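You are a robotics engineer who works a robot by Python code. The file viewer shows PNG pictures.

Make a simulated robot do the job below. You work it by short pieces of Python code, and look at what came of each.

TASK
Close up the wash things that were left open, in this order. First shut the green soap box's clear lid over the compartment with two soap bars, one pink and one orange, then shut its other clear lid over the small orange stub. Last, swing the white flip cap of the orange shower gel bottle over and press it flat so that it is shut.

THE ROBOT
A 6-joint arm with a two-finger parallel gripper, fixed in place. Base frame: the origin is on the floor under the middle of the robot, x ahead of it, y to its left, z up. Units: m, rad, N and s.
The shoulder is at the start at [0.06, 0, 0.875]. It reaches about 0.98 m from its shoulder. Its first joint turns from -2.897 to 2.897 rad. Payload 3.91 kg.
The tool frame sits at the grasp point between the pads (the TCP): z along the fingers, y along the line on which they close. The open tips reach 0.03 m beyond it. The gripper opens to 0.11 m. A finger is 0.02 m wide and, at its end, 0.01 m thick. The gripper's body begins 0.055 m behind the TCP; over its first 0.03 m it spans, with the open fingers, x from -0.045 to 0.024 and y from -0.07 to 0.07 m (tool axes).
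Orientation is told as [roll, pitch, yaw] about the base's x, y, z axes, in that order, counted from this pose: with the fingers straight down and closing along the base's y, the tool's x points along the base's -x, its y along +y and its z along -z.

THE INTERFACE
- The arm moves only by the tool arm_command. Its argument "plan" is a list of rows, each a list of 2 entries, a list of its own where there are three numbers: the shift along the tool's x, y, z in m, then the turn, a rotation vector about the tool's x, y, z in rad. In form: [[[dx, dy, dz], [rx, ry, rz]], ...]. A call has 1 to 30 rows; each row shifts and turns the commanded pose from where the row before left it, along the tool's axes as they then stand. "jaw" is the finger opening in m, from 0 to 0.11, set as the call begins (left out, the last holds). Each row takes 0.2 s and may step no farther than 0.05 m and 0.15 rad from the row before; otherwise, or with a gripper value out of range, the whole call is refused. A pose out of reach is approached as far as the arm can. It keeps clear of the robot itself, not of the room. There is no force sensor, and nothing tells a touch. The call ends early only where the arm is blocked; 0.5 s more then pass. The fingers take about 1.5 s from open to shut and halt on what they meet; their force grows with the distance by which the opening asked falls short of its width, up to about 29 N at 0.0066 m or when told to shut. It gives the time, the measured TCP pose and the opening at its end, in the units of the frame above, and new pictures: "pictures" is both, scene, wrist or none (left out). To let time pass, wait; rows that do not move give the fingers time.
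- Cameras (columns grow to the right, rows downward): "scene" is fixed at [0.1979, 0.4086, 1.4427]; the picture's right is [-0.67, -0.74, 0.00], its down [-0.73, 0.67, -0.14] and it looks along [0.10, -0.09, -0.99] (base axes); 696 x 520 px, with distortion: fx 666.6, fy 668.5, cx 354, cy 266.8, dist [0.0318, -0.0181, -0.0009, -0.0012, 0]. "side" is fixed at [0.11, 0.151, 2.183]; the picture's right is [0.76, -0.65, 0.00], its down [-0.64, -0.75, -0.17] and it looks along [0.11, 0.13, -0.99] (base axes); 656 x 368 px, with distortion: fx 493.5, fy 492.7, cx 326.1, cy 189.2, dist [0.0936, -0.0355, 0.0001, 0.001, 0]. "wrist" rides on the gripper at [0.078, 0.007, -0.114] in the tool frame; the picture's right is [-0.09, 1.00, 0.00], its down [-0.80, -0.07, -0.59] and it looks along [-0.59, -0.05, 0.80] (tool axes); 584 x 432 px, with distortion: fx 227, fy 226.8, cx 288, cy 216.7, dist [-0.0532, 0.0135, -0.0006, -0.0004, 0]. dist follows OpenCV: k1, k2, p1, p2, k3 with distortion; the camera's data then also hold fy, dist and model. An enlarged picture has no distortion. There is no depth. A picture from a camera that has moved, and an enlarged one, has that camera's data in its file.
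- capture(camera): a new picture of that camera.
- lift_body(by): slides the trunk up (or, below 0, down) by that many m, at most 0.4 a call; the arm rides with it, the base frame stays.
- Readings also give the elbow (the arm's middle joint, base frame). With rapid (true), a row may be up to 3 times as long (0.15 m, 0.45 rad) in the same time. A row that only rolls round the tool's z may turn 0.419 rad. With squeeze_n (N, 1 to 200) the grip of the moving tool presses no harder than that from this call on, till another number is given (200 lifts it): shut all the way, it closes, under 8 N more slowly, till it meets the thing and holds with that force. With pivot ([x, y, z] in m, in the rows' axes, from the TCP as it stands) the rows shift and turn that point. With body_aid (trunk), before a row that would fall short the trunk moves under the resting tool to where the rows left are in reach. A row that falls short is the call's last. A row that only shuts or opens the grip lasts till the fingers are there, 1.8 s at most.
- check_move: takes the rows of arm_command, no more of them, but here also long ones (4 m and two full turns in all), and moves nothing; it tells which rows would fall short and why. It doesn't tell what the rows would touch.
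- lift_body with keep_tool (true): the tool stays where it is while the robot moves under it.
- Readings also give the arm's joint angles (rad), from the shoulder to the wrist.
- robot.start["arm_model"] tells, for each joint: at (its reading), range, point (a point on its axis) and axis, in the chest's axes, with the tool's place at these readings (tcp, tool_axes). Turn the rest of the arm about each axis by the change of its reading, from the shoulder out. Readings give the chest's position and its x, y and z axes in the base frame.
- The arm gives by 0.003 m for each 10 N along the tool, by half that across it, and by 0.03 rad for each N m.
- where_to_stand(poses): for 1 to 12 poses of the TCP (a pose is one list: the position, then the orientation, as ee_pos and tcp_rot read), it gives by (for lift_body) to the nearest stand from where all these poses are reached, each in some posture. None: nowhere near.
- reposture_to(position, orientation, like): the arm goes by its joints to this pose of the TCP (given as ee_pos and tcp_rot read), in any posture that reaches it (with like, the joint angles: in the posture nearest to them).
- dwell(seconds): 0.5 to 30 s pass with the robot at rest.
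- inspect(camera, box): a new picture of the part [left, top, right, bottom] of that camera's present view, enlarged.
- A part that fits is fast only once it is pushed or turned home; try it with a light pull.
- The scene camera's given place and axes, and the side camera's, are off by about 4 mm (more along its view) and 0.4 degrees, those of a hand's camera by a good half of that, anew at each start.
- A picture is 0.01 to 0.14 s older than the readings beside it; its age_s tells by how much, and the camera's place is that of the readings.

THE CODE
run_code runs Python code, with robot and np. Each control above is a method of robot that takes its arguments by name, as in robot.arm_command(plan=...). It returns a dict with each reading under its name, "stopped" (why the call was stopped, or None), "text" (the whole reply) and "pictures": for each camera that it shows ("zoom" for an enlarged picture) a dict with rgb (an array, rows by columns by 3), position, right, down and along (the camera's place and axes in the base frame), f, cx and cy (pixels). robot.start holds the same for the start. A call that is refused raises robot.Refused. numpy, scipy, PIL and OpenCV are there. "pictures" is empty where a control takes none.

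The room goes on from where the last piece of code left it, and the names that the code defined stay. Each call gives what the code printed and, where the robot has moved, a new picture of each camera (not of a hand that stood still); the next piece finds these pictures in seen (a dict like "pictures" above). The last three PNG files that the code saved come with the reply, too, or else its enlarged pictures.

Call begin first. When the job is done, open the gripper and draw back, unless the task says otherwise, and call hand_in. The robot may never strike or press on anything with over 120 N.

Request:
begin()

```text
The code runs in /workdir/runs/start0.
clock: 0.0
ee_pos: [0.4055, 0.3046, 0.8422]
tcp_rot: [-0.001, 0.0, 0.003]
grip_width: 0.1101
joint angles: [-0.723, 0.281, 0.0, 1.965, 0.0, 0.894, 0.721]
elbow: [0.1701, 0.0996, 1.2467]
trunk travel left (down, up): [-0.3, 0.31]
chest position: [0.0004, -0.0002, 0.8746]
chest axes: [[1.0, 0.0003, -0.0001], [-0.0003, 1.0, -0.0001], [0.0001, 0.0001, 1.0]]
at 0 s; pictures: scene, wrist, side
```

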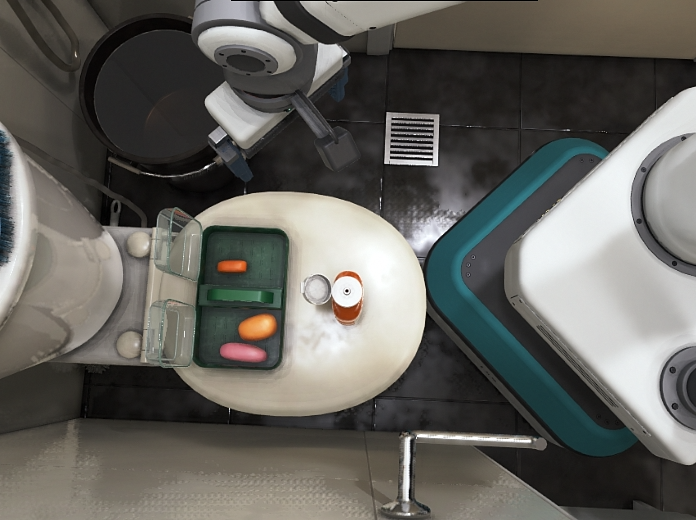

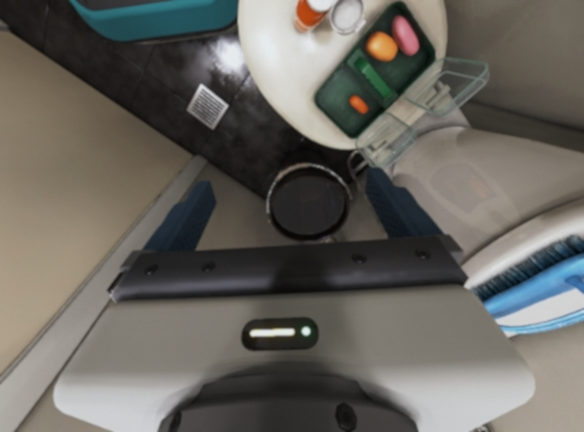

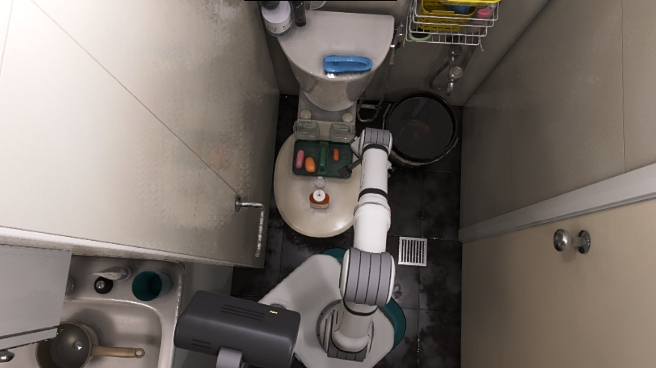

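```python
import json
print(robot.start.keys())
print(robot.start['arm_model'])
for k,v in robot.start['pictures'].items():
    print(k,{a:b for a,b in v.items() if a!='rgb'})
r=robot.inspect(camera='scene',box=[130,190,310,390]); print(r['text'])
z1=r['pictures']['zoom']
r=robot.inspect(camera='scene',box=[280,245,390,345]); z2=r['pictures']['zoom']
r=robot.inspect(camera='side',box=[270,105,380,220]); z3=r['pictures']['zoom']
print({a:b for a,b in z3.items() if a!='rgb'})
```

```text
dict_keys(['stopped', 'text', 'clock', 'ee_pos', 'tcp_rot', 'grip_width', 'joint angles', 'elbow', 'trunk travel left (down, up)', 'chest position', 'chest axes', 'pictures', 'arm_model'])
{'at': [-0.72187, 0.28152, 0.0, 1.96594, 0.0, 0.89413, 0.72134], 'range': [[-2.86234, 2.86234], [-1.46608, 2.05949], [0.0, 0.0], [0.03491, 2.56563], [-2.86234, 2.86234], [-2.00713, 2.00713], [-3.00197, 3.00197]], 'point': [[0.0599, 0.0, -0.1598], [0.0599, -0.0001, 0.0002], [0.0849, 0.022, 0.1154], [0.1706, 0.0974, 0.3739], [0.2576, 0.174, 0.3293], [0.4049, 0.3036, 0.1717], [0.4049, 0.3036, 0.1017]], 'axis': [[0.0001, 0.0001, -1.0], [-0.6608, 0.7506, 0.0], [0.0, 0.0, 0.0], [-0.6608, 0.7506, 0.0], [0.5852, 0.5152, -0.6262], [-0.6608, 0.7506, 0.0], [0.0, 0.0001, -1.0]], 'slides': [False, False, False, False, False, False, False], 'tcp': [0.4049, 0.3036, -0.0333], 'tool_axes': [[-1.0, -0.0006, 0.0], [-0.0006, 1.0, 0.0001], [0.0, 0.0001, -1.0]]}
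scene {'position': array([0.1979, 0.4086, 1.4427]), 'right': array([-0.6737, -0.739 ,  0.    ]), 'down': array([-0.7319,  0.6672, -0.138 ]), 'along': array([ 0.102 , -0.093 , -0.9904]), 'f': 666.6, 'cx': 354.0, 'cy': 266.8, 'fy': 668.5, 'dist': array([ 0.0318, -0.0181, -0.0009, -0.0012,  0.    ]), 'model': 'radial', 'age_s': 0.039}
wrist {'position': array([0.3267, 0.3105, 0.9556]), 'right': array([ 0.0874,  0.9962, -0.0015]), 'down': array([ 0.8009, -0.0694,  0.5947]), 'along': array([ 0.5923, -0.0531, -0.804 ]), 'f': 227.0, 'cx': 288.0, 'cy': 216.7, 'fy': 226.8, 'dist': array([-0.0532,  0.0135, -0.0006, -0.0004,  0.    ]), 'model': 'radial', 'age_s': 0.034}
side {'position': array([0.11 , 0.151, 2.183]), 'right': array([ 0.7569, -0.6536,  0.    ]), 'down': array([-0.6439, -0.7456, -0.1718]), 'along': array([ 0.1123,  0.13  , -0.9851]), 'f': 493.5, 'cx': 326.1, 'cy': 189.2, 'fy': 492.7, 'dist': array([ 0.0936, -0.0355,  0.0001,  0.001 ,  0.    ]), 'model': 'radial', 'age_s': 0.041}
2.60 times; it has an f, cx and cy of its own
{'position': array([0.11 , 0.151, 2.183]), 'right': array([ 0.7569, -0.6536,  0.    ]), 'down': array([-0.6439, -0.7456, -0.1718]), 'along': array([ 0.1123,  0.13  , -0.9851]), 'f': 1601.0, 'cx': 331.5, 'cy': 272.9, 'age_s': 0.041}
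at 0 s; pictures: 002_zoom.png, 003_zoom.png, 004_zoom.png
```

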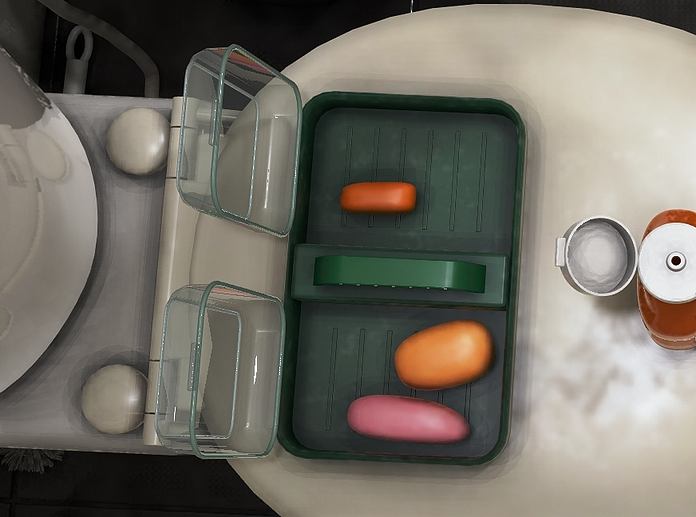

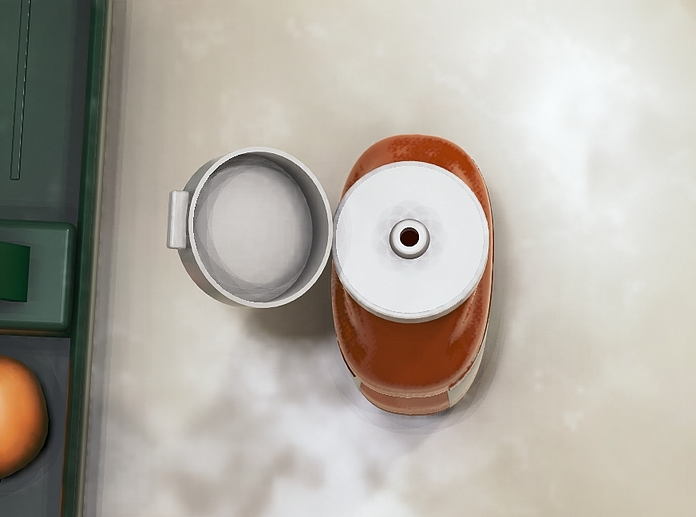

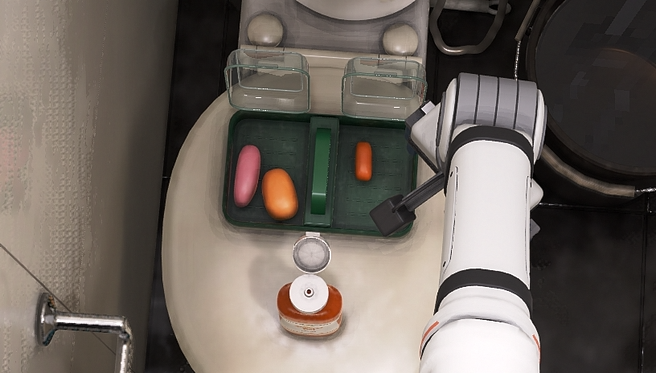

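```python
import cv2
from scipy.spatial.transform import Rotation as Rot, Slerp
from PIL import Image
R0=np.diag([-1.,1,-1])
def rpy2R(r): return Rot.from_euler('xyz',r).as_matrix()@R0
def R2rpy(R): return Rot.from_matrix(R@R0.T).as_euler('xyz')
def ray(c,uv):
    K=np.array([[c['f'],0,c['cx']],[0,c.get('fy',c['f']),c['cy']],[0,0,1]])
    d=np.array(c.get('dist',np.zeros(5)),float)
    p=cv2.undistortPointsIter(np.array([[uv]],float),K,d,None,None,(3,50,1e-9))[0,0]
    v=p[0]*np.array(c['right'])+p[1]*np.array(c['down'])+np.array(c['along'])
    return np.array(c['position']),v/np.linalg.norm(v)
def proj(c,P):
    P=np.atleast_2d(P)-np.array(c['position'])
    Q=np.stack([P@c['right'],P@c['down'],P@c['along']],1)
    K=np.array([[c['f'],0,c['cx']],[0,c.get('fy',c['f']),c['cy']],[0,0,1]])
    d=np.array(c.get('dist',np.zeros(5)),float)
    return cv2.projectPoints(Q,np.zeros(3),np.zeros(3),K,d)[0][:,0]
def tri(obs):
    A=np.zeros((3,3));b=np.zeros(3)
    rs=[ray(c,uv) for c,uv in obs]
    for o,v in rs:
        M=np.eye(3)-np.outer(v,v);A+=M;b+=M@o
    P=np.linalg.solve(A,b)
    return P,[round(float(np.linalg.norm(np.cross(P-o,v))),4) for o,v in rs]
def atz(c,uv,z):
    o,v=ray(c,uv);return o+v*(z-o[2])/v[2]
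np.set_printoptions(precision=4,suppress=True)
r=robot.inspect(camera='wrist',box=[280,0,500,175]); z4=r['pictures']['zoom']
print(tri([(z2,(409,237)),(z3,(309,292))]))
print(tri([(z1,(379,197)),(z3,(364,161))]))
print(tri([(z1,(445,355)),(z3,(280,193))]))
print(tri([(z1,(408,419)),(z3,(247,175))]))
W=robot.start['pictures']['wrist']
print(tri([(z1,(379,197)),(z3,(364,161)),(W,(359,104))]))
print(tri([(z1,(445,355)),(z3,(280,193)),(W,(382,46))]))
print(tri([(z1,(408,419)),(z3,(247,175)),(W,(405,35))]))
print(tri([(z2,(262,228)),(z3,(312,254)),(W,(347,14))]))
```

```text
(array([0.2632, 0.358 , 0.6135]), [0.0038, 0.0038])
(array([0.4149, 0.4477, 0.4787]), [0.0026, 0.0026])
(array([0.3221, 0.479 , 0.483 ]), [0.003, 0.003])
(array([0.3081, 0.5167, 0.4879]), [0.0037, 0.0037])
(array([0.4231, 0.4503, 0.4458]), [0.0018, 0.0052, 0.0036])
(array([0.3279, 0.4841, 0.443 ]), [0.0031, 0.0046, 0.0016])
(array([0.3143, 0.5243, 0.4406]), [0.0038, 0.0051, 0.0014])
(array([0.2918, 0.3843, 0.6019]), [0.003, 0.0047, 0.0019])
at 0 s; pictures: 005_zoom.png
```

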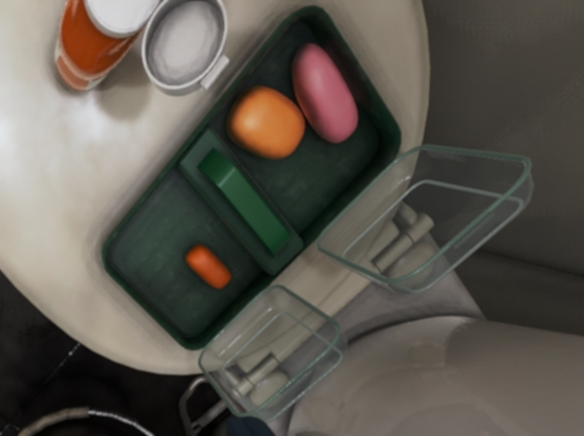

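```python
TH=np.radians(47.6)
U=np.array([np.cos(TH),np.sin(TH),0]);V=np.array([-np.sin(TH),np.cos(TH),0]);Z=np.array([0,0,1.])
B=np.stack([U,V,Z],1)
def L(P): return np.array(P)@B
def G(p): return B@np.array(p,float)
state={'p':np.array(robot.start['ee_pos']),'R':rpy2R(robot.start['tcp_rot'])}
def upd(r):
    state['p']=np.array(r['ee_pos']);state['R']=rpy2R(r['tcp_rot']);state['r']=r
def rows_for(way,step=0.03,ang=0.12,p=None,R=None):
    p=state['p'].copy() if p is None else p;R=state['R'].copy() if R is None else R
    rows=[]
    for P,Rn in way:
        if Rn is None: Rn=R
        P=np.array(P,float)
        rv=Rot.from_matrix(R.T@Rn).as_rotvec()
        n=max(1,int(np.ceil(max(np.linalg.norm(P-p)/step,np.linalg.norm(rv)/ang)-1e-6)))
        d=(P-p)/n
        for i in range(n):
            rows.append([(R.T@d).tolist(),(rv/n).tolist()])
            R=R@Rot.from_rotvec(rv/n).as_matrix()
        p=P
    return rows
def show(r):
    print('t',r['clock'],'L',L(r['ee_pos']),'rpy',np.degrees(r['tcp_rot']).round(1),'w',r['grip_width'],'q',r['joint angles'],'stop',r['stopped'],'trunk',r['trunk travel left (down, up)'])
def go(way,step=0.03,ang=0.12,**kw):
    rows=rows_for(way,step,ang)
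    for i in range(0,len(rows),30):
        r=robot.arm_command(plan=rows[i:i+30],**kw);upd(r)
        if r['stopped']: print(r['text']);break
    show(r);return r
def Rl(yaw=0,pitch=0,roll=0):
    # local orientation; pitch>0: fingers point toward -u ; yaw about z
    return B@Rot.from_euler('xyz',np.radians([roll,pitch,yaw])).as_matrix()@R0
def chk(way):
    r=robot.check_move(plan=rows_for(way,10,3));print(r['text'])
S0=robot.start['pictures']
for n,o in {'handle':[(S0['scene'],(408,437)),(S0['side'],(259,206))],'handle end':[(S0['scene'],(543,443)),(S0['side'],(258,254))],
  'brush':[(S0['side'],(347,65)),(W,(545,275))]}.items():
    P,e=tri(o);print(n,L(P),e)
print(L(state['p']))
chk([(G([0.55,0.04,0.78]),Rl())])
```

```text
handle [0.3799 0.2132 0.7584] [0.008, 0.008]
handle end [0.2414 0.216  0.7405] [0.0031, 0.0031]
brush [ 0.8017 -0.0185  0.7988] [0.0057, 0.0057]
[ 0.4984 -0.0941  0.8422]
every row is in reach
at 0 s; pictures: scene, wrist, side
```

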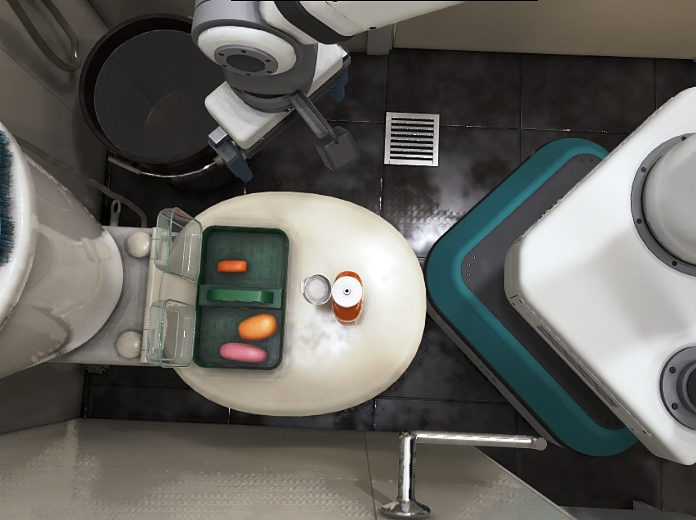

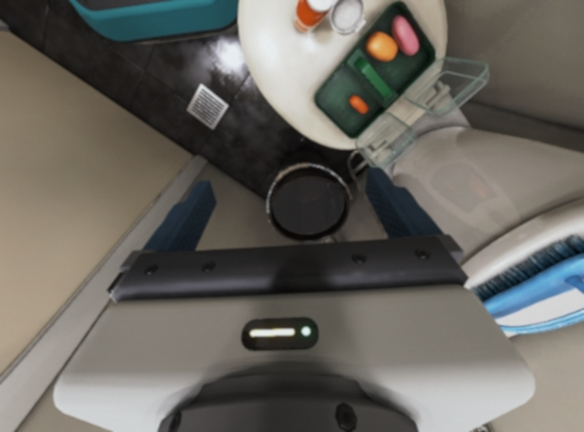

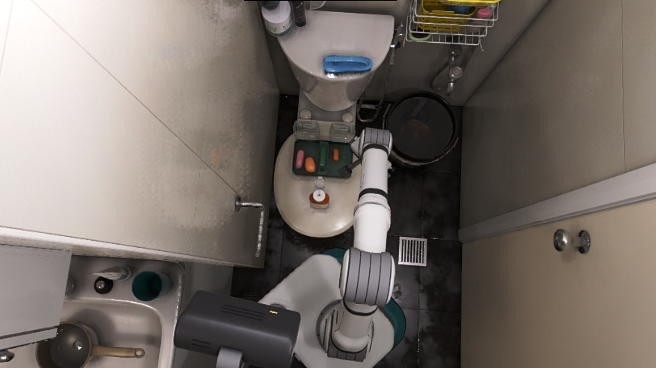

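```python
views={}
def snap(name,cam='wrist'):
    c=robot.capture(camera=cam)['pictures'][cam];views[name]=c;return c
def zoom(name,box,cam='wrist'):
    c=robot.inspect(camera=cam,box=box)['pictures']['zoom'];views[name]=c;return c
go([(G([0.50,0.04,0.80]),Rl()),(G([0.50,0.04,0.72]),Rl())])
snap('A')
zoom('A1',[190,50,390,200]);
```

```text
t 2.5 L [0.4993 0.0393 0.7202] rpy [ 0.2  0.1 47.6] w 0.1101 q [-1.011, 0.501, 0.0, 2.039, 0.005, 0.606, 0.175] stop None trunk [-0.3, 0.31]
at 2 s; pictures: scene, wrist, side, 010_zoom.png
```

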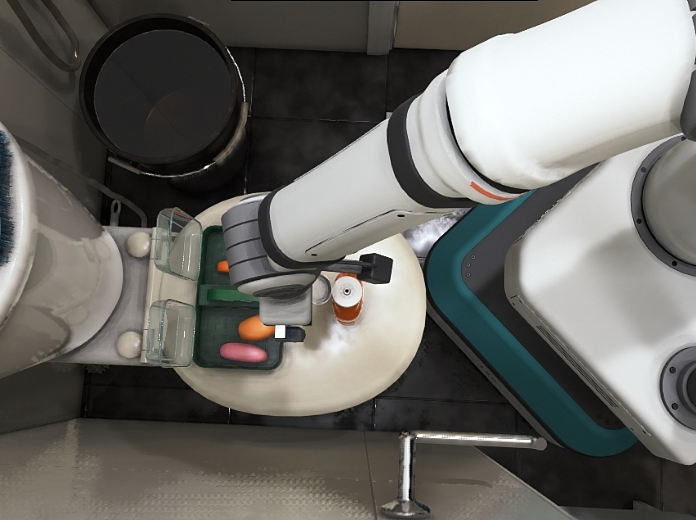

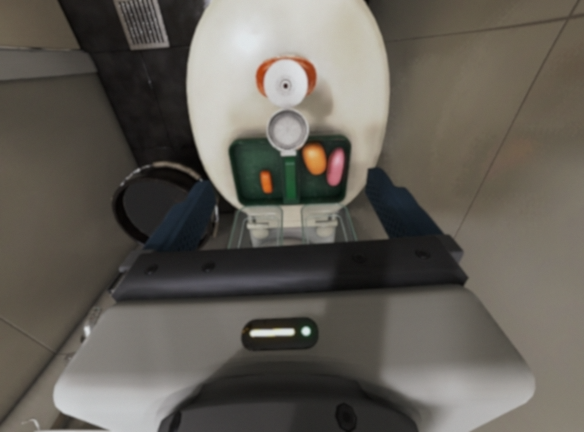

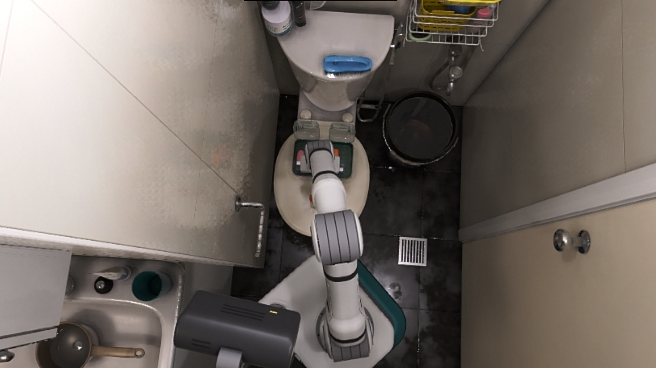

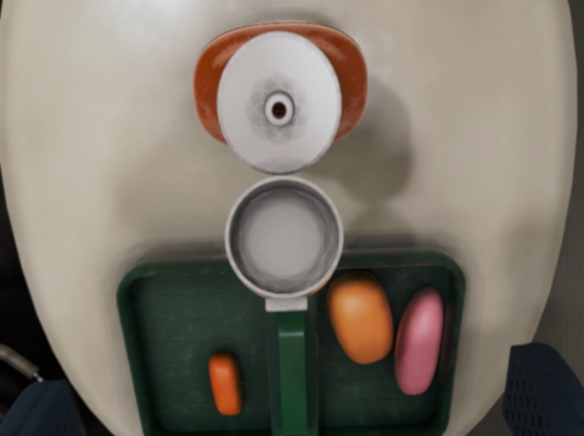

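```python
way=[(G([0.52,-0.12,0.74]),Rl(45,0)),(G([0.55,-0.15,0.68]),Rl(90,-40))]
chk(way)
go(way)
snap('B')
zoom('B1',[120,0,460,250]);
```

```text
every row is in reach
t 6.3 L [ 0.5497 -0.1502  0.6786] rpy [ -0.4 -39.9 137.8] w 0.1101 q [-0.394, 0.82, 0.0, 1.714, 0.728, 1.07, -2.517] stop None trunk [-0.3, 0.31]
at 6 s; pictures: scene, wrist, side, 015_zoom.png
```

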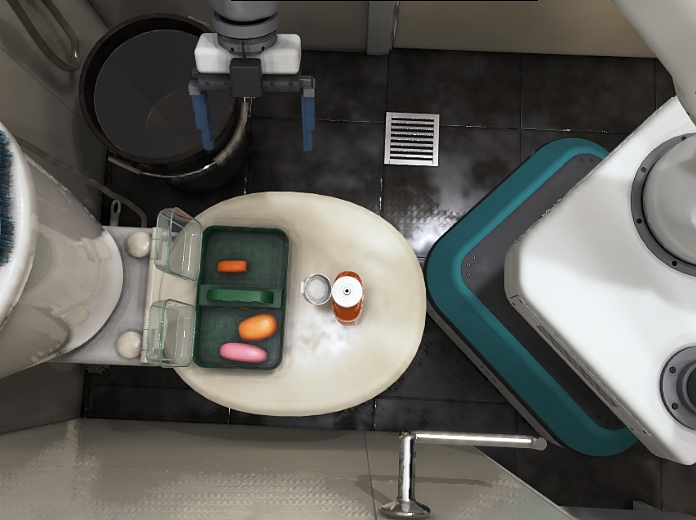

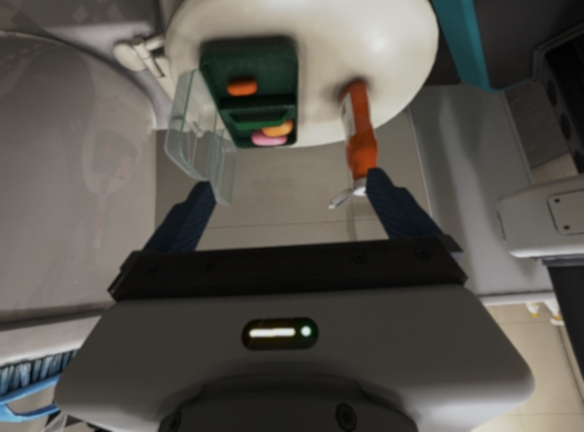

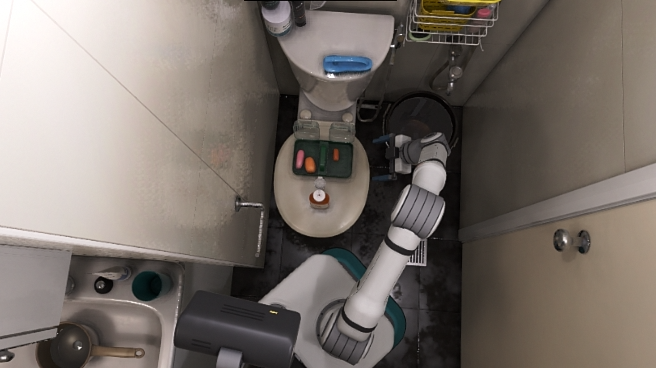

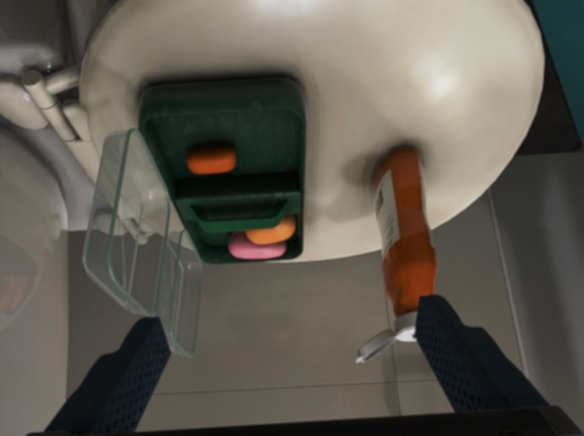

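```python
def save(name,fn,rot=True,scale=1):
    im=Image.fromarray(views[name]['rgb'])
    if scale!=1: im=im.resize((int(im.width*scale),int(im.height*scale)),Image.LANCZOS)
    im.save(fn)
way=[(G([0.46,-0.07,0.61]),Rl(90,-45))]
chk(way)
go(way)
snap('C')
zoom('C1',[225,115,355,212]);
zoom('C2',[140,0,440,225]);
way=[(G([0.55,-0.15,0.62]),Rl(90,-45)),(G([0.63,-0.15,0.56]),Rl(90,-45))]
go(way)
snap('D')
zoom('D1',[170,40,400,212]);
```

```text
every row is in reach
t 7.8 L [ 0.4602 -0.0698  0.6113] rpy [  0.3 -45.1 137.2] w 0.1101 q [-0.445, 0.864, 0.0, 2.04, 0.997, 0.897, -2.854] stop None trunk [-0.3, 0.31]
t 10.1 L [ 0.6304 -0.1489  0.5616] rpy [  0.  -44.6 138.1] w 0.1101 q [-0.433, 1.213, 0.0, 1.281, 0.782, 1.159, -2.494] stop None trunk [-0.3, 0.31]
at 10 s; pictures: scene, wrist, side, 020_zoom.png, 021_zoom.png, 024_zoom.png
```

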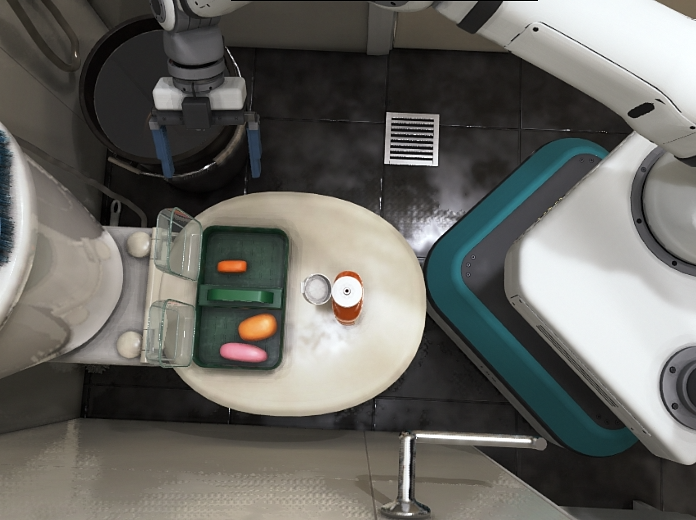

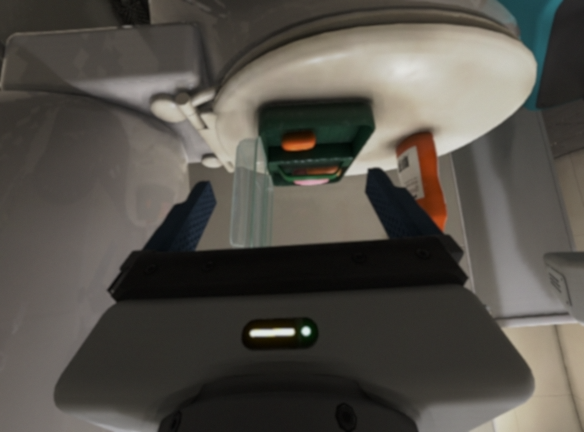

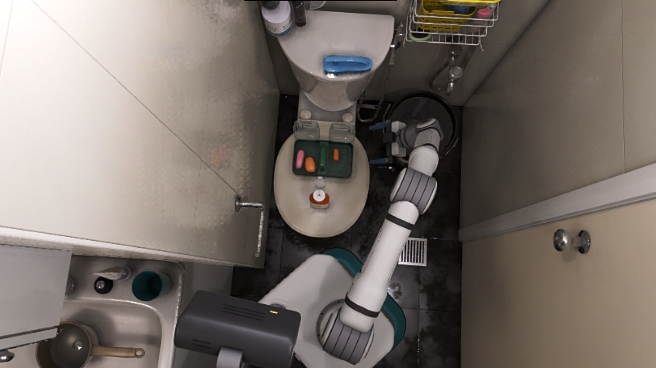

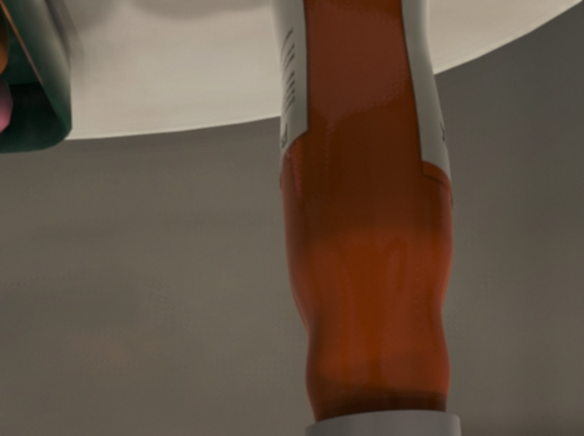

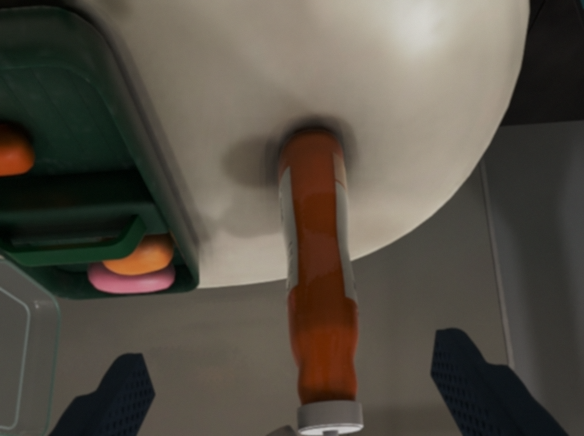

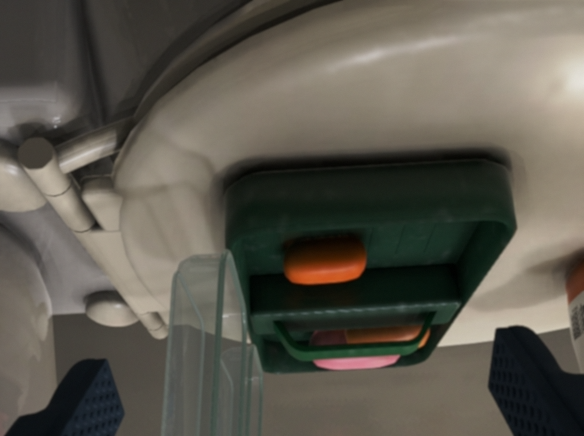

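```python
def save(name,fn,rot=True,scale=1,gain=1.0):
    a=np.clip(views[name]['rgb'].astype(float)*gain,0,255).astype(np.uint8)
    im=Image.fromarray(a)
    if scale!=1: im=im.resize((int(im.width*scale),int(im.height*scale)),Image.LANCZOS)
    im.save(fn)
way=[(G([0.65,-0.13,0.60]),Rl(90,-60))]
go(way)
snap('E')
zoom('E1',[190,40,420,212]);
way=[(G([0.55,-0.13,0.64]),Rl(90,-60)),(G([0.47,-0.06,0.645]),Rl(90,-65))]
chk(way)
go(way)
snap('F')
zoom('F1',[225,130,355,227]);
```

```text
t 11.1 L [ 0.6499 -0.1314  0.5993] rpy [  0.  -59.9 137.2] w 0.1101 q [-0.421, 1.269, 0.0, 1.162, 0.939, 1.412, -2.489] stop None trunk [-0.3, 0.31]
every row is in reach
t 13.1 L [ 0.4692 -0.0607  0.6452] rpy [ -0.5 -65.3 137.7] w 0.1101 q [-0.389, 0.941, 0.0, 1.951, 1.049, 1.253, -2.908] stop None trunk [-0.3, 0.31]
at 13 s; pictures: scene, wrist, side, 028_zoom.png, 032_zoom.png
```

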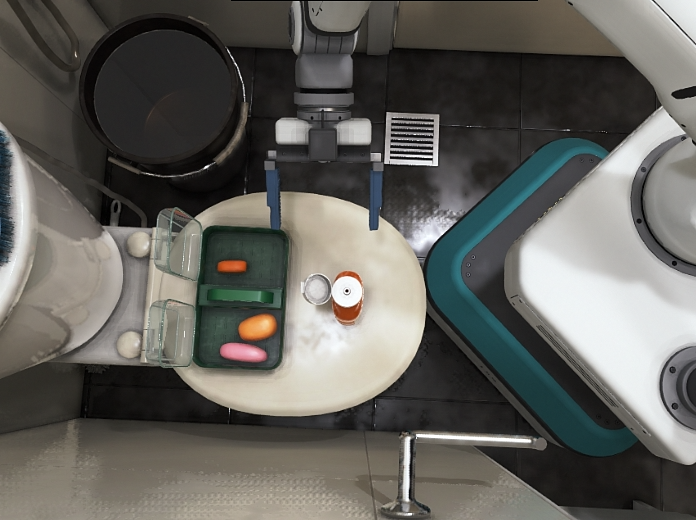

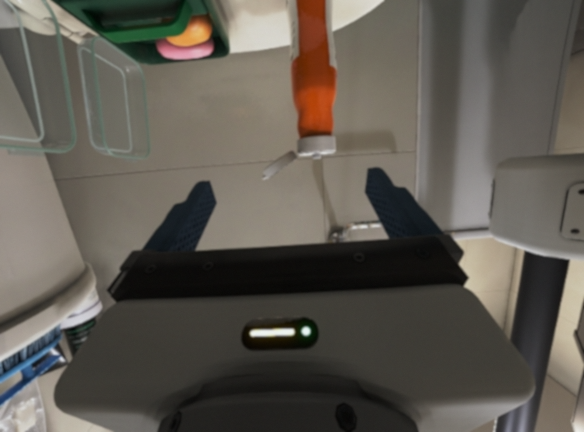

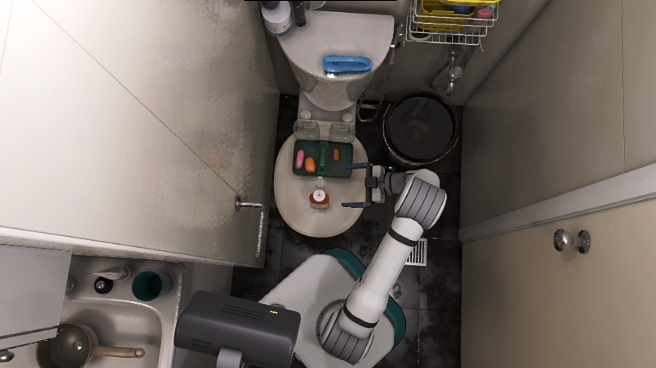

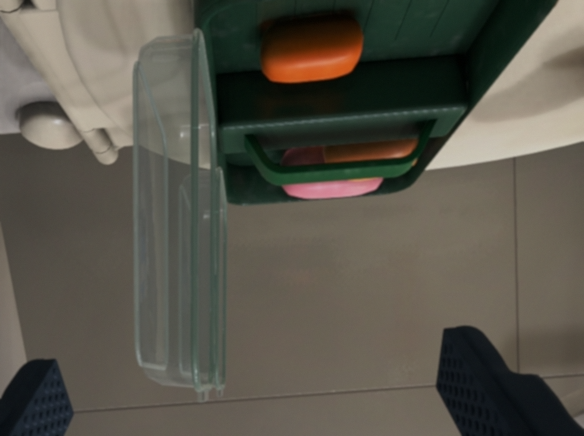

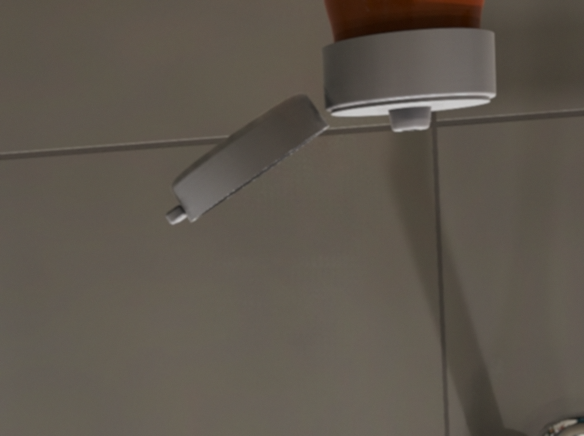

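```python
v=views
def T(*o):
    P,e=tri(o);print(L(P),e);return L(P)
def atv(c,uv,vv):
    o,d=ray(c,uv);o=L(o);d=L(d);return o+d*(vv-o[1])/d[1]
def atzl(c,uv,z): return L(atz(c,uv,z))
print('nozzle');T((v['A1'],(279,109)),(v['F1'],(411,128)));T((z2,(409,237)),(v['F1'],(411,128)));T((z3,(309,292)),(v['F1'],(411,128)))
print('tab');T((v['A1'],(287,309)),(v['F1'],(170,219)));T((z2,(169,219)),(v['F1'],(170,219)))
print('hinge');T((v['A1'],(282,175)),(v['F1'],(327,124)));T((z2,(333,234)),(v['F1'],(327,124)))
for n,uv in dict(baseTopL=(326,112),baseTopR=(496,98),baseBotL=(323,47),baseBotR=(495,33),capTopHinge=(306,95),capTopFar=(172,184),capRimFar=(192,221),tab0=(166,212),tab1=(173,226)).items():
    print(n,atv(v['F1'],uv,0.042))
print('stub');T((v['A1'],(225,384)),(v['E1'],(312,55)),(v['D1'],(325,262)),(z1,(379,197)))
print('lid2 rim top');T((v['E1'],(203,395)),(z1,(224,135)))
print('lid1 rim top');T((v['E1'],(220,392)),(z1,(197,370)))
for n in 'ABCDEF': print(n,L(v[n]['position']))
save('F','F.png',scale=2,gain=1.3)
save('B','B.png',scale=2,gain=1.3)
r=robot.inspect(camera='scene',box=[135,195,235,290]);zl2=r['pictures']['zoom']
r=robot.inspect(camera='scene',box=[135,285,235,380]);zl1=r['pictures']['zoom']
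Image.fromarray(np.hstack([zl2['rgb'],zl1['rgb']])).save('l.png');print(zl1['rgb'].shape)
```

```text
nozzle
[0.4428 0.0425 0.6118] [0.0007, 0.0007]
[0.4431 0.0438 0.6117] [0.0011, 0.0011]
[0.4406 0.0501 0.6113] [0.0008, 0.0008]
tab
[0.4995 0.0402 0.6282] [0.0003, 0.0003]
[0.5001 0.0414 0.6282] [0.0008, 0.0008]
hinge
[0.4617 0.0418 0.6095] [0.0005, 0.0005]
[0.4619 0.0429 0.6094] [0.0007, 0.0007]
baseTopL [0.4613 0.042  0.6067]
baseTopR [0.4226 0.042  0.6066]
baseBotL [0.461  0.042  0.5925]
baseBotR [0.4224 0.042  0.5926]
capTopHinge [0.4656 0.042  0.6026]
capTopFar [0.4982 0.042  0.6201]
capRimFar [0.4943 0.042  0.629 ]
tab0 [0.5003 0.042  0.6265]
tab1 [0.4989 0.042  0.6298]
stub
[ 0.6178 -0.0108  0.4475] [0.0008, 0.0009, 0.0008, 0.001]
lid2 rim top
[ 0.6733 -0.0218  0.5899] [0.0026, 0.0026]
lid1 rim top
[0.6797 0.0957 0.5904] [0.0005, 0.0005]
A [0.421  0.0461 0.8341]
B [ 0.5414 -0.2825  0.7172]
C [ 0.4522 -0.2047  0.6354]
D [ 0.6248 -0.2845  0.5875]
E [ 0.6428 -0.2686  0.5886]
F [ 0.4622 -0.1973  0.6223]
(517, 696, 3)
at 13 s; pictures: F.png, B.png, l.png
```

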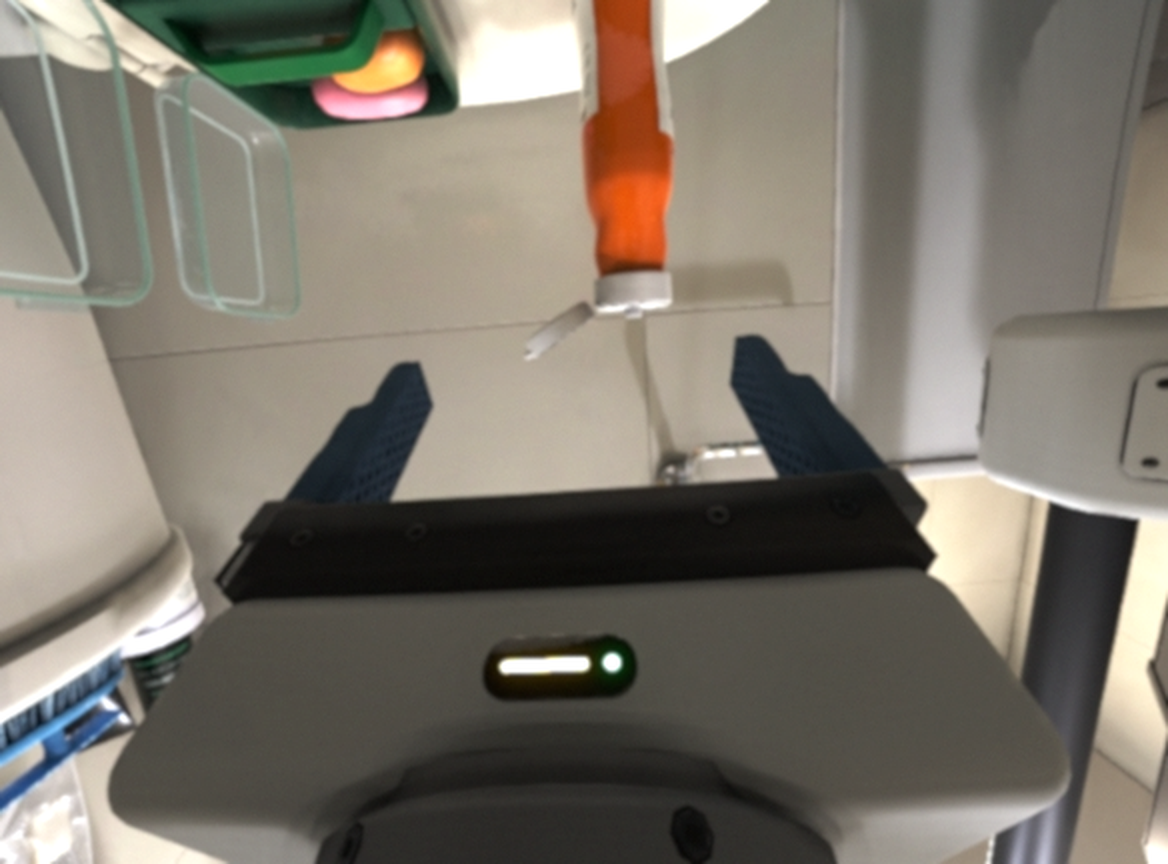

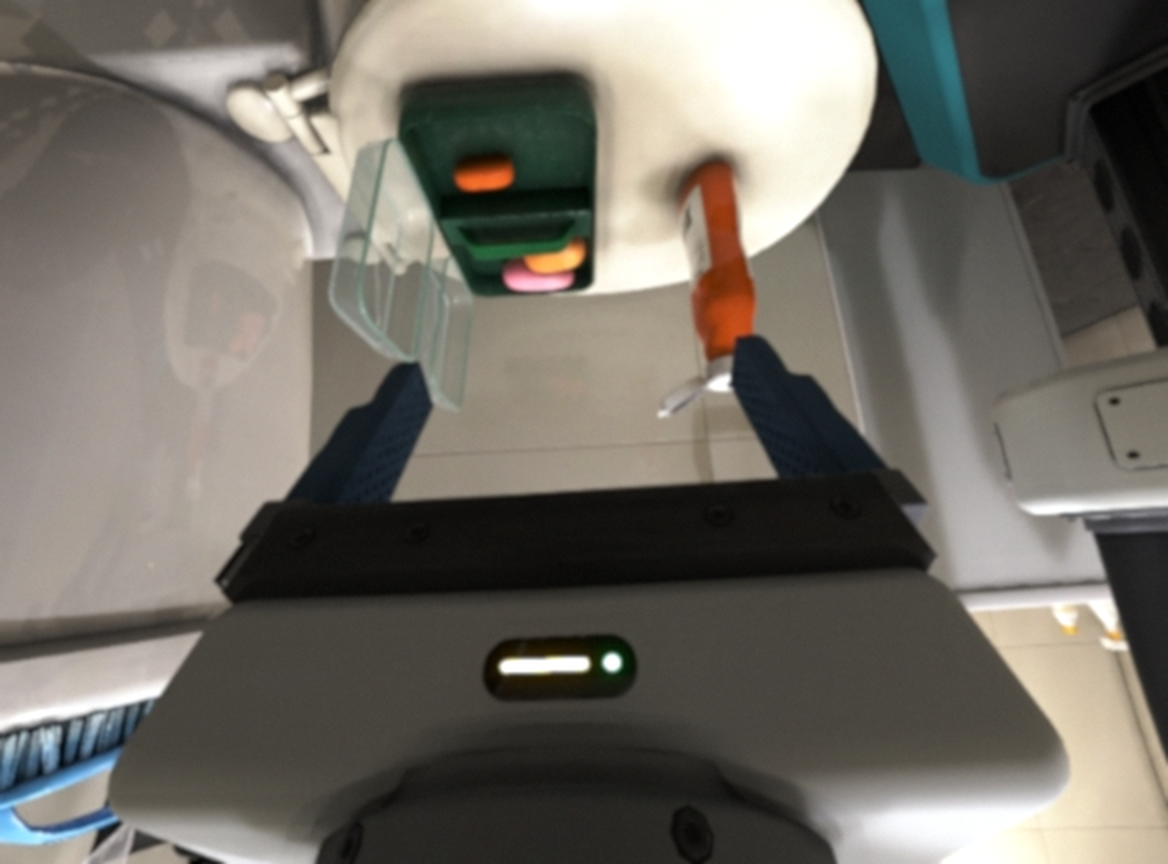

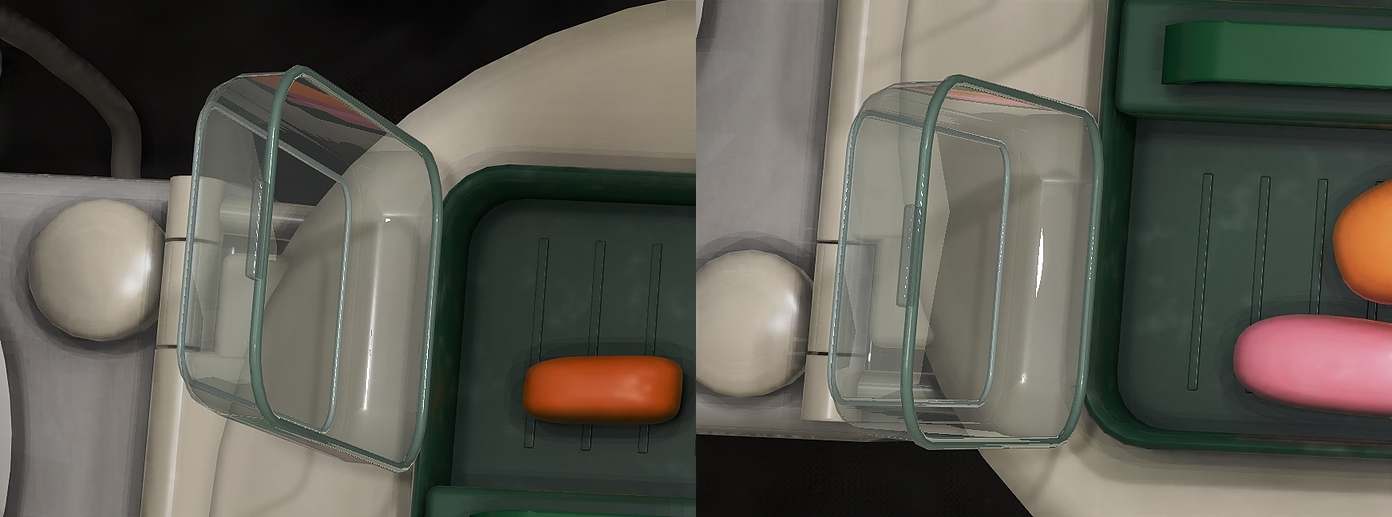

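```python
print('box corners')
T((v['D1'],(228,250)),(z1,(303,100)))
for n,uv in dict(hinge=(198,30),rimtop=(200,388),domeTop=(138,362),domeBot=(135,65)).items():
    print(n,atv(v['E1'],uv,-0.066))
for n,uv in dict(hinge=(230,250),rimNear=(517,225),botNear=(508,163),botFar=(226,185)).items():
    print(n,atv(v['D1'],uv,-0.066))
for z in (0.465,):
    for n,uv in dict(h2a=(299,105),h2b=(293,225),h1a=(284,305),h1b=(277,445),fr_a=(525,125),fr_b=(511,440),r=(420,94),l=(390,463)).items():
        print(n,atzl(z1,uv,z))
for n,uv in dict(a=(275,110),b=(255,370),tab=(252,228)).items(): print('lid2',n,atzl(zl2,uv,0.588))
for n,uv in dict(a=(930-696,110),b=(908-696,410),tab=(905-696,255)).items(): print('lid1',n,atzl(zl1,uv,0.588))
for n,uv in dict(a=(203,115),b=(182,345)).items(): print('lid2 dome',n,atzl(zl2,uv,0.578))
for n,uv in dict(a=(852-696,140),b=(833-696,375)).items(): print('lid1 dome',n,atzl(zl1,uv,0.578))
print('handle');T((v['E1'],(340,175)),(z1,(400,274)))
print('bottle base',atv(v['C2'],(311,128),0.012))
# cistern front
print('cist',atv(v['D'],(188,200),0.03),atv(v['E'],(160,200),0.03))
save('E','E.png',scale=2,gain=1.3)
save('D','D.png',scale=2,gain=1.3)
```

```text
box corners
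[ 0.6605 -0.0639  0.4648] [0.0, 0.0]
hinge [ 0.661  -0.066   0.4664]
rimtop [ 0.6708 -0.066   0.5877]
domeTop [ 0.6928 -0.066   0.5765]
domeBot [ 0.6837 -0.066   0.4753]
hinge [ 0.6593 -0.066   0.4661]
rimNear [ 0.5388 -0.066   0.4657]
botNear [ 0.5391 -0.066   0.4372]
botFar [ 0.6598 -0.066   0.4357]
h2a [ 0.6626 -0.0609  0.465 ]
h2b [0.6638 0.0085 0.465 ]
h1a [0.6674 0.0541 0.465 ]
h1b [0.6687 0.1325 0.465 ]
fr_a [ 0.5326 -0.0494  0.465 ]
fr_b [0.5378 0.1296 0.465 ]
r [ 0.5932 -0.0674  0.465 ]
l [0.6052 0.1424 0.465 ]
lid2 a [ 0.6731 -0.0573  0.588 ]
lid2 b [0.6755 0.0056 0.588 ]
lid2 tab [ 0.6775 -0.0286  0.588 ]
lid1 a [0.6782 0.06   0.588 ]
lid1 b [0.6806 0.1298 0.588 ]
lid1 tab [0.6827 0.094  0.588 ]
lid2 dome a [ 0.6933 -0.0583  0.578 ]
lid2 dome b [ 0.696  -0.0019  0.578 ]
lid1 dome a [0.6993 0.0664 0.578 ]
lid1 dome b [0.7014 0.1217 0.578 ]
handle
[0.6006 0.0383 0.4816] [0.0012, 0.0012]
bottle base [0.4396 0.012  0.4324]
cist [0.7848 0.03   0.5033] [0.8348 0.03   0.5861]
at 13 s; pictures: E.png, D.png
```

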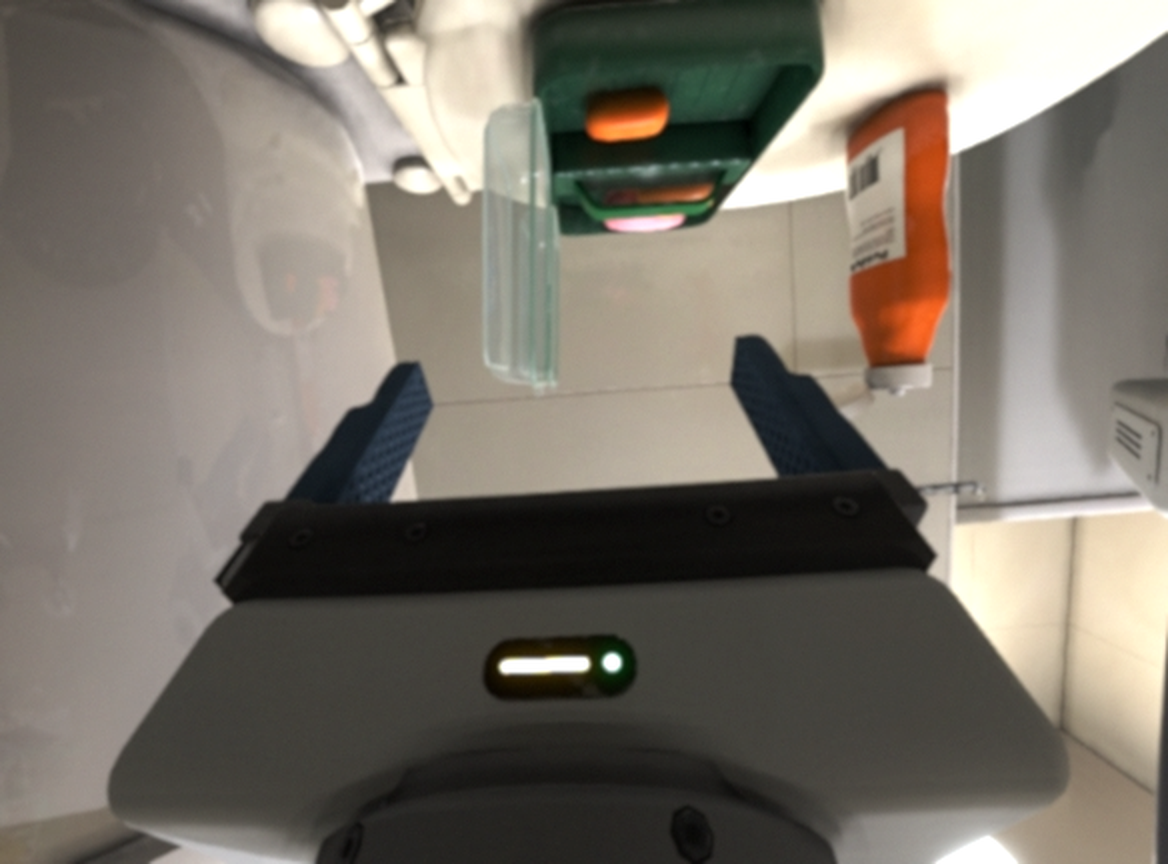

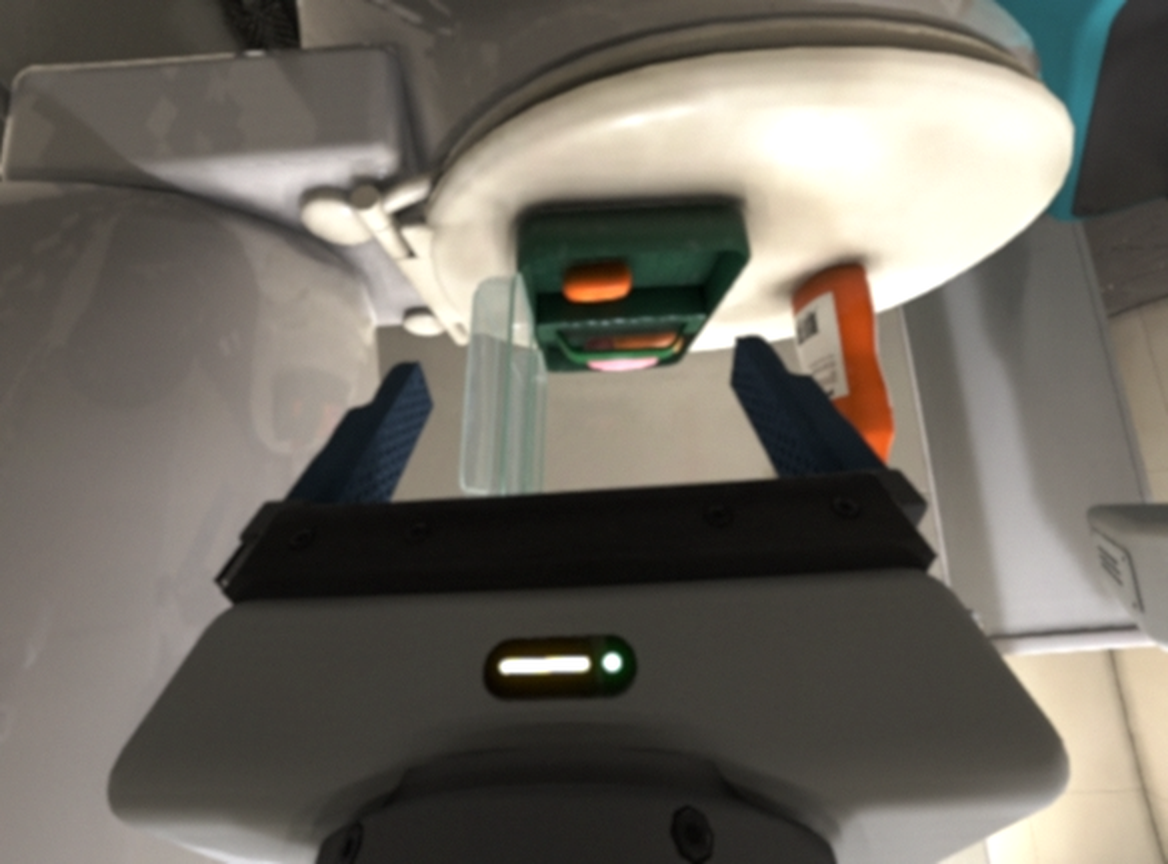

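```python
for n,pts in {'B':[(156,130),(156,200),(156,230),(130,315),(100,322)],'E':[(182,92),(195,180),(207,248)],'F':[(0,45),(45,150),(88,264),(94,275),(97,300)]}.items():
    for uv in pts: print(n,uv,atv(v[n],uv,0.03))
sc=S0['scene']
for uv in [(37,220),(30,180),(35,260),(20,310),(0,125)]: print(uv,atzl(sc,uv,0.76),atzl(sc,uv,0.79))
zoom('g',[255,90,400,240],'scene')
zoom('s',[250,0,420,140],'side');
```

```text
B (156, 130) [0.7752 0.03   0.475 ]
B (156, 200) [0.7617 0.03   0.6003]
B (156, 230) [0.7572 0.03   0.6475]
B (130, 315) [0.7859 0.03   0.7661]
B (100, 322) [0.8307 0.03   0.7747]
E (182, 92) [0.7864 0.03   0.4481]
E (195, 180) [0.7815 0.03   0.5632]
E (207, 248) [0.7759 0.03   0.6571]
F (0, 45) [0.7417 0.03   0.4803]
F (45, 150) [0.7263 0.03   0.5798]
F (88, 264) [0.711  0.03   0.7091]
F (94, 275) [0.7072 0.03   0.7231]
F (97, 300) [0.7124 0.03   0.7555]
(37, 220) [ 0.7636 -0.0142  0.76  ] [ 0.7492 -0.0079  0.79  ]
(30, 180) [ 0.7735 -0.0566  0.76  ] [ 0.7586 -0.0484  0.79  ]
(35, 260) [0.763  0.0276 0.76  ] [0.7486 0.0321 0.79  ]
(20, 310) [0.7746 0.0789 0.76  ] [0.7597 0.0811 0.79  ]
(0, 125) [ 0.8085 -0.1158  0.76  ] [ 0.7921 -0.105   0.79  ]
at 13 s; pictures: 036_zoom.png, 037_zoom.png
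```

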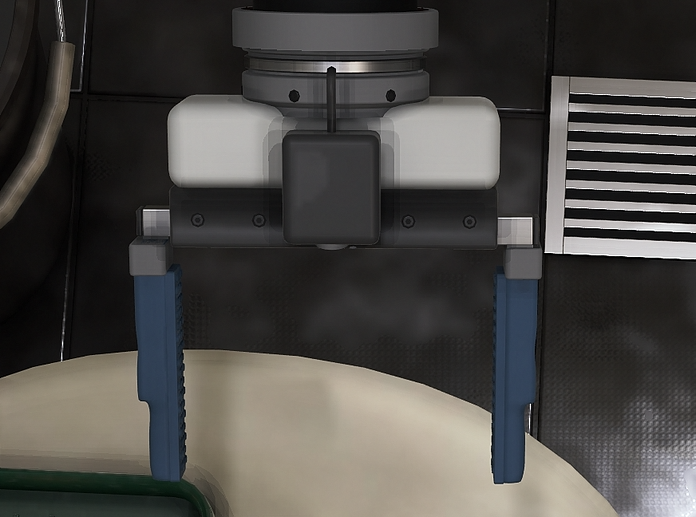

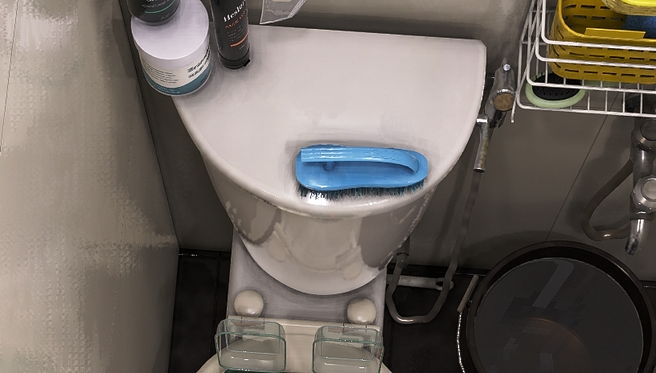

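```python
BY=-1.9
ub=np.array([np.cos(np.radians(BY)),np.sin(np.radians(BY)),0])
H1=np.array([0.667,0.096,0.466]);H2=np.array([0.663,-0.025,0.466])
def lidpose(H,th,phi,r=0.095,gap=0.0):
    t=np.radians(th);f=np.radians(phi)
    er=np.array([-np.cos(t),np.sin(t)]);en=np.array([np.sin(t),np.cos(t)])
    zt=np.array([-np.sin(f),-np.cos(f)]);xt=np.array([-np.cos(f),np.sin(f)])
    pts=np.array([sx*0.01*xt-s*zt for sx in(-1,1) for s in np.linspace(0,0.06,121)])
    rr=pts@er+r;nn=pts@en
    top=np.interp(rr,[0,0.01,0.113,0.122,0.128,0.1281],[0,0.0225,0.0225,0.003,0.003,-1])
    n=(top-nn).max()+gap
    tip=r*er+n*en;tcp=tip-0.03*zt
    return G(H+tcp[0]*ub+tcp[1]*Z),Rl(BY,phi)
def phi_of(th): return np.interp(th,[0,70,96],[12,-18,-18])
for th in (95,80,60,40,20,0):
    P,R=lidpose(H1,th,phi_of(th));print(th,L(P),L(P+0.03*R[:,2]))
P0,Rs=lidpose(H1,95,-18,gap=0.008)
way=[(G([0.50,-0.10,0.74]),Rl(70,-40)),(G([0.58,0.0,0.74]),Rl(20,-20)),(P0-0.10*Rs[:,2],Rs),(P0-0.045*Rs[:,2],Rs)]
chk(way+[(P0,Rs)]+[lidpose(H1,th,phi_of(th)) for th in (80,60,40,20,0)])
go(way,jaw=0.0)
snap('G');zoom('G1',[190,90,390,240]);
```

```text
95 [0.7067 0.0947 0.5856] [0.716  0.0944 0.5571]
80 [0.6758 0.0957 0.5942] [0.6851 0.0954 0.5657]
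60 [0.6402 0.0969 0.5935] [0.6473 0.0967 0.5643]
40 [0.6106 0.0979 0.5796] [0.6133 0.0978 0.5497]
20 [0.5882 0.0986 0.5523] [0.5864 0.0987 0.5223]
0 [0.5783 0.0989 0.5199] [0.5721 0.0991 0.4906]
every row is in reach
t 17.8 L [0.6998 0.0964 0.6264] rpy [  0.  -17.8  46.1] w 0.0 q [-1.065, 0.941, 0.0, 1.496, -0.197, 0.412, 0.431] stop None trunk [-0.3, 0.31]
at 18 s; pictures: scene, wrist, side, 041_zoom.png
```

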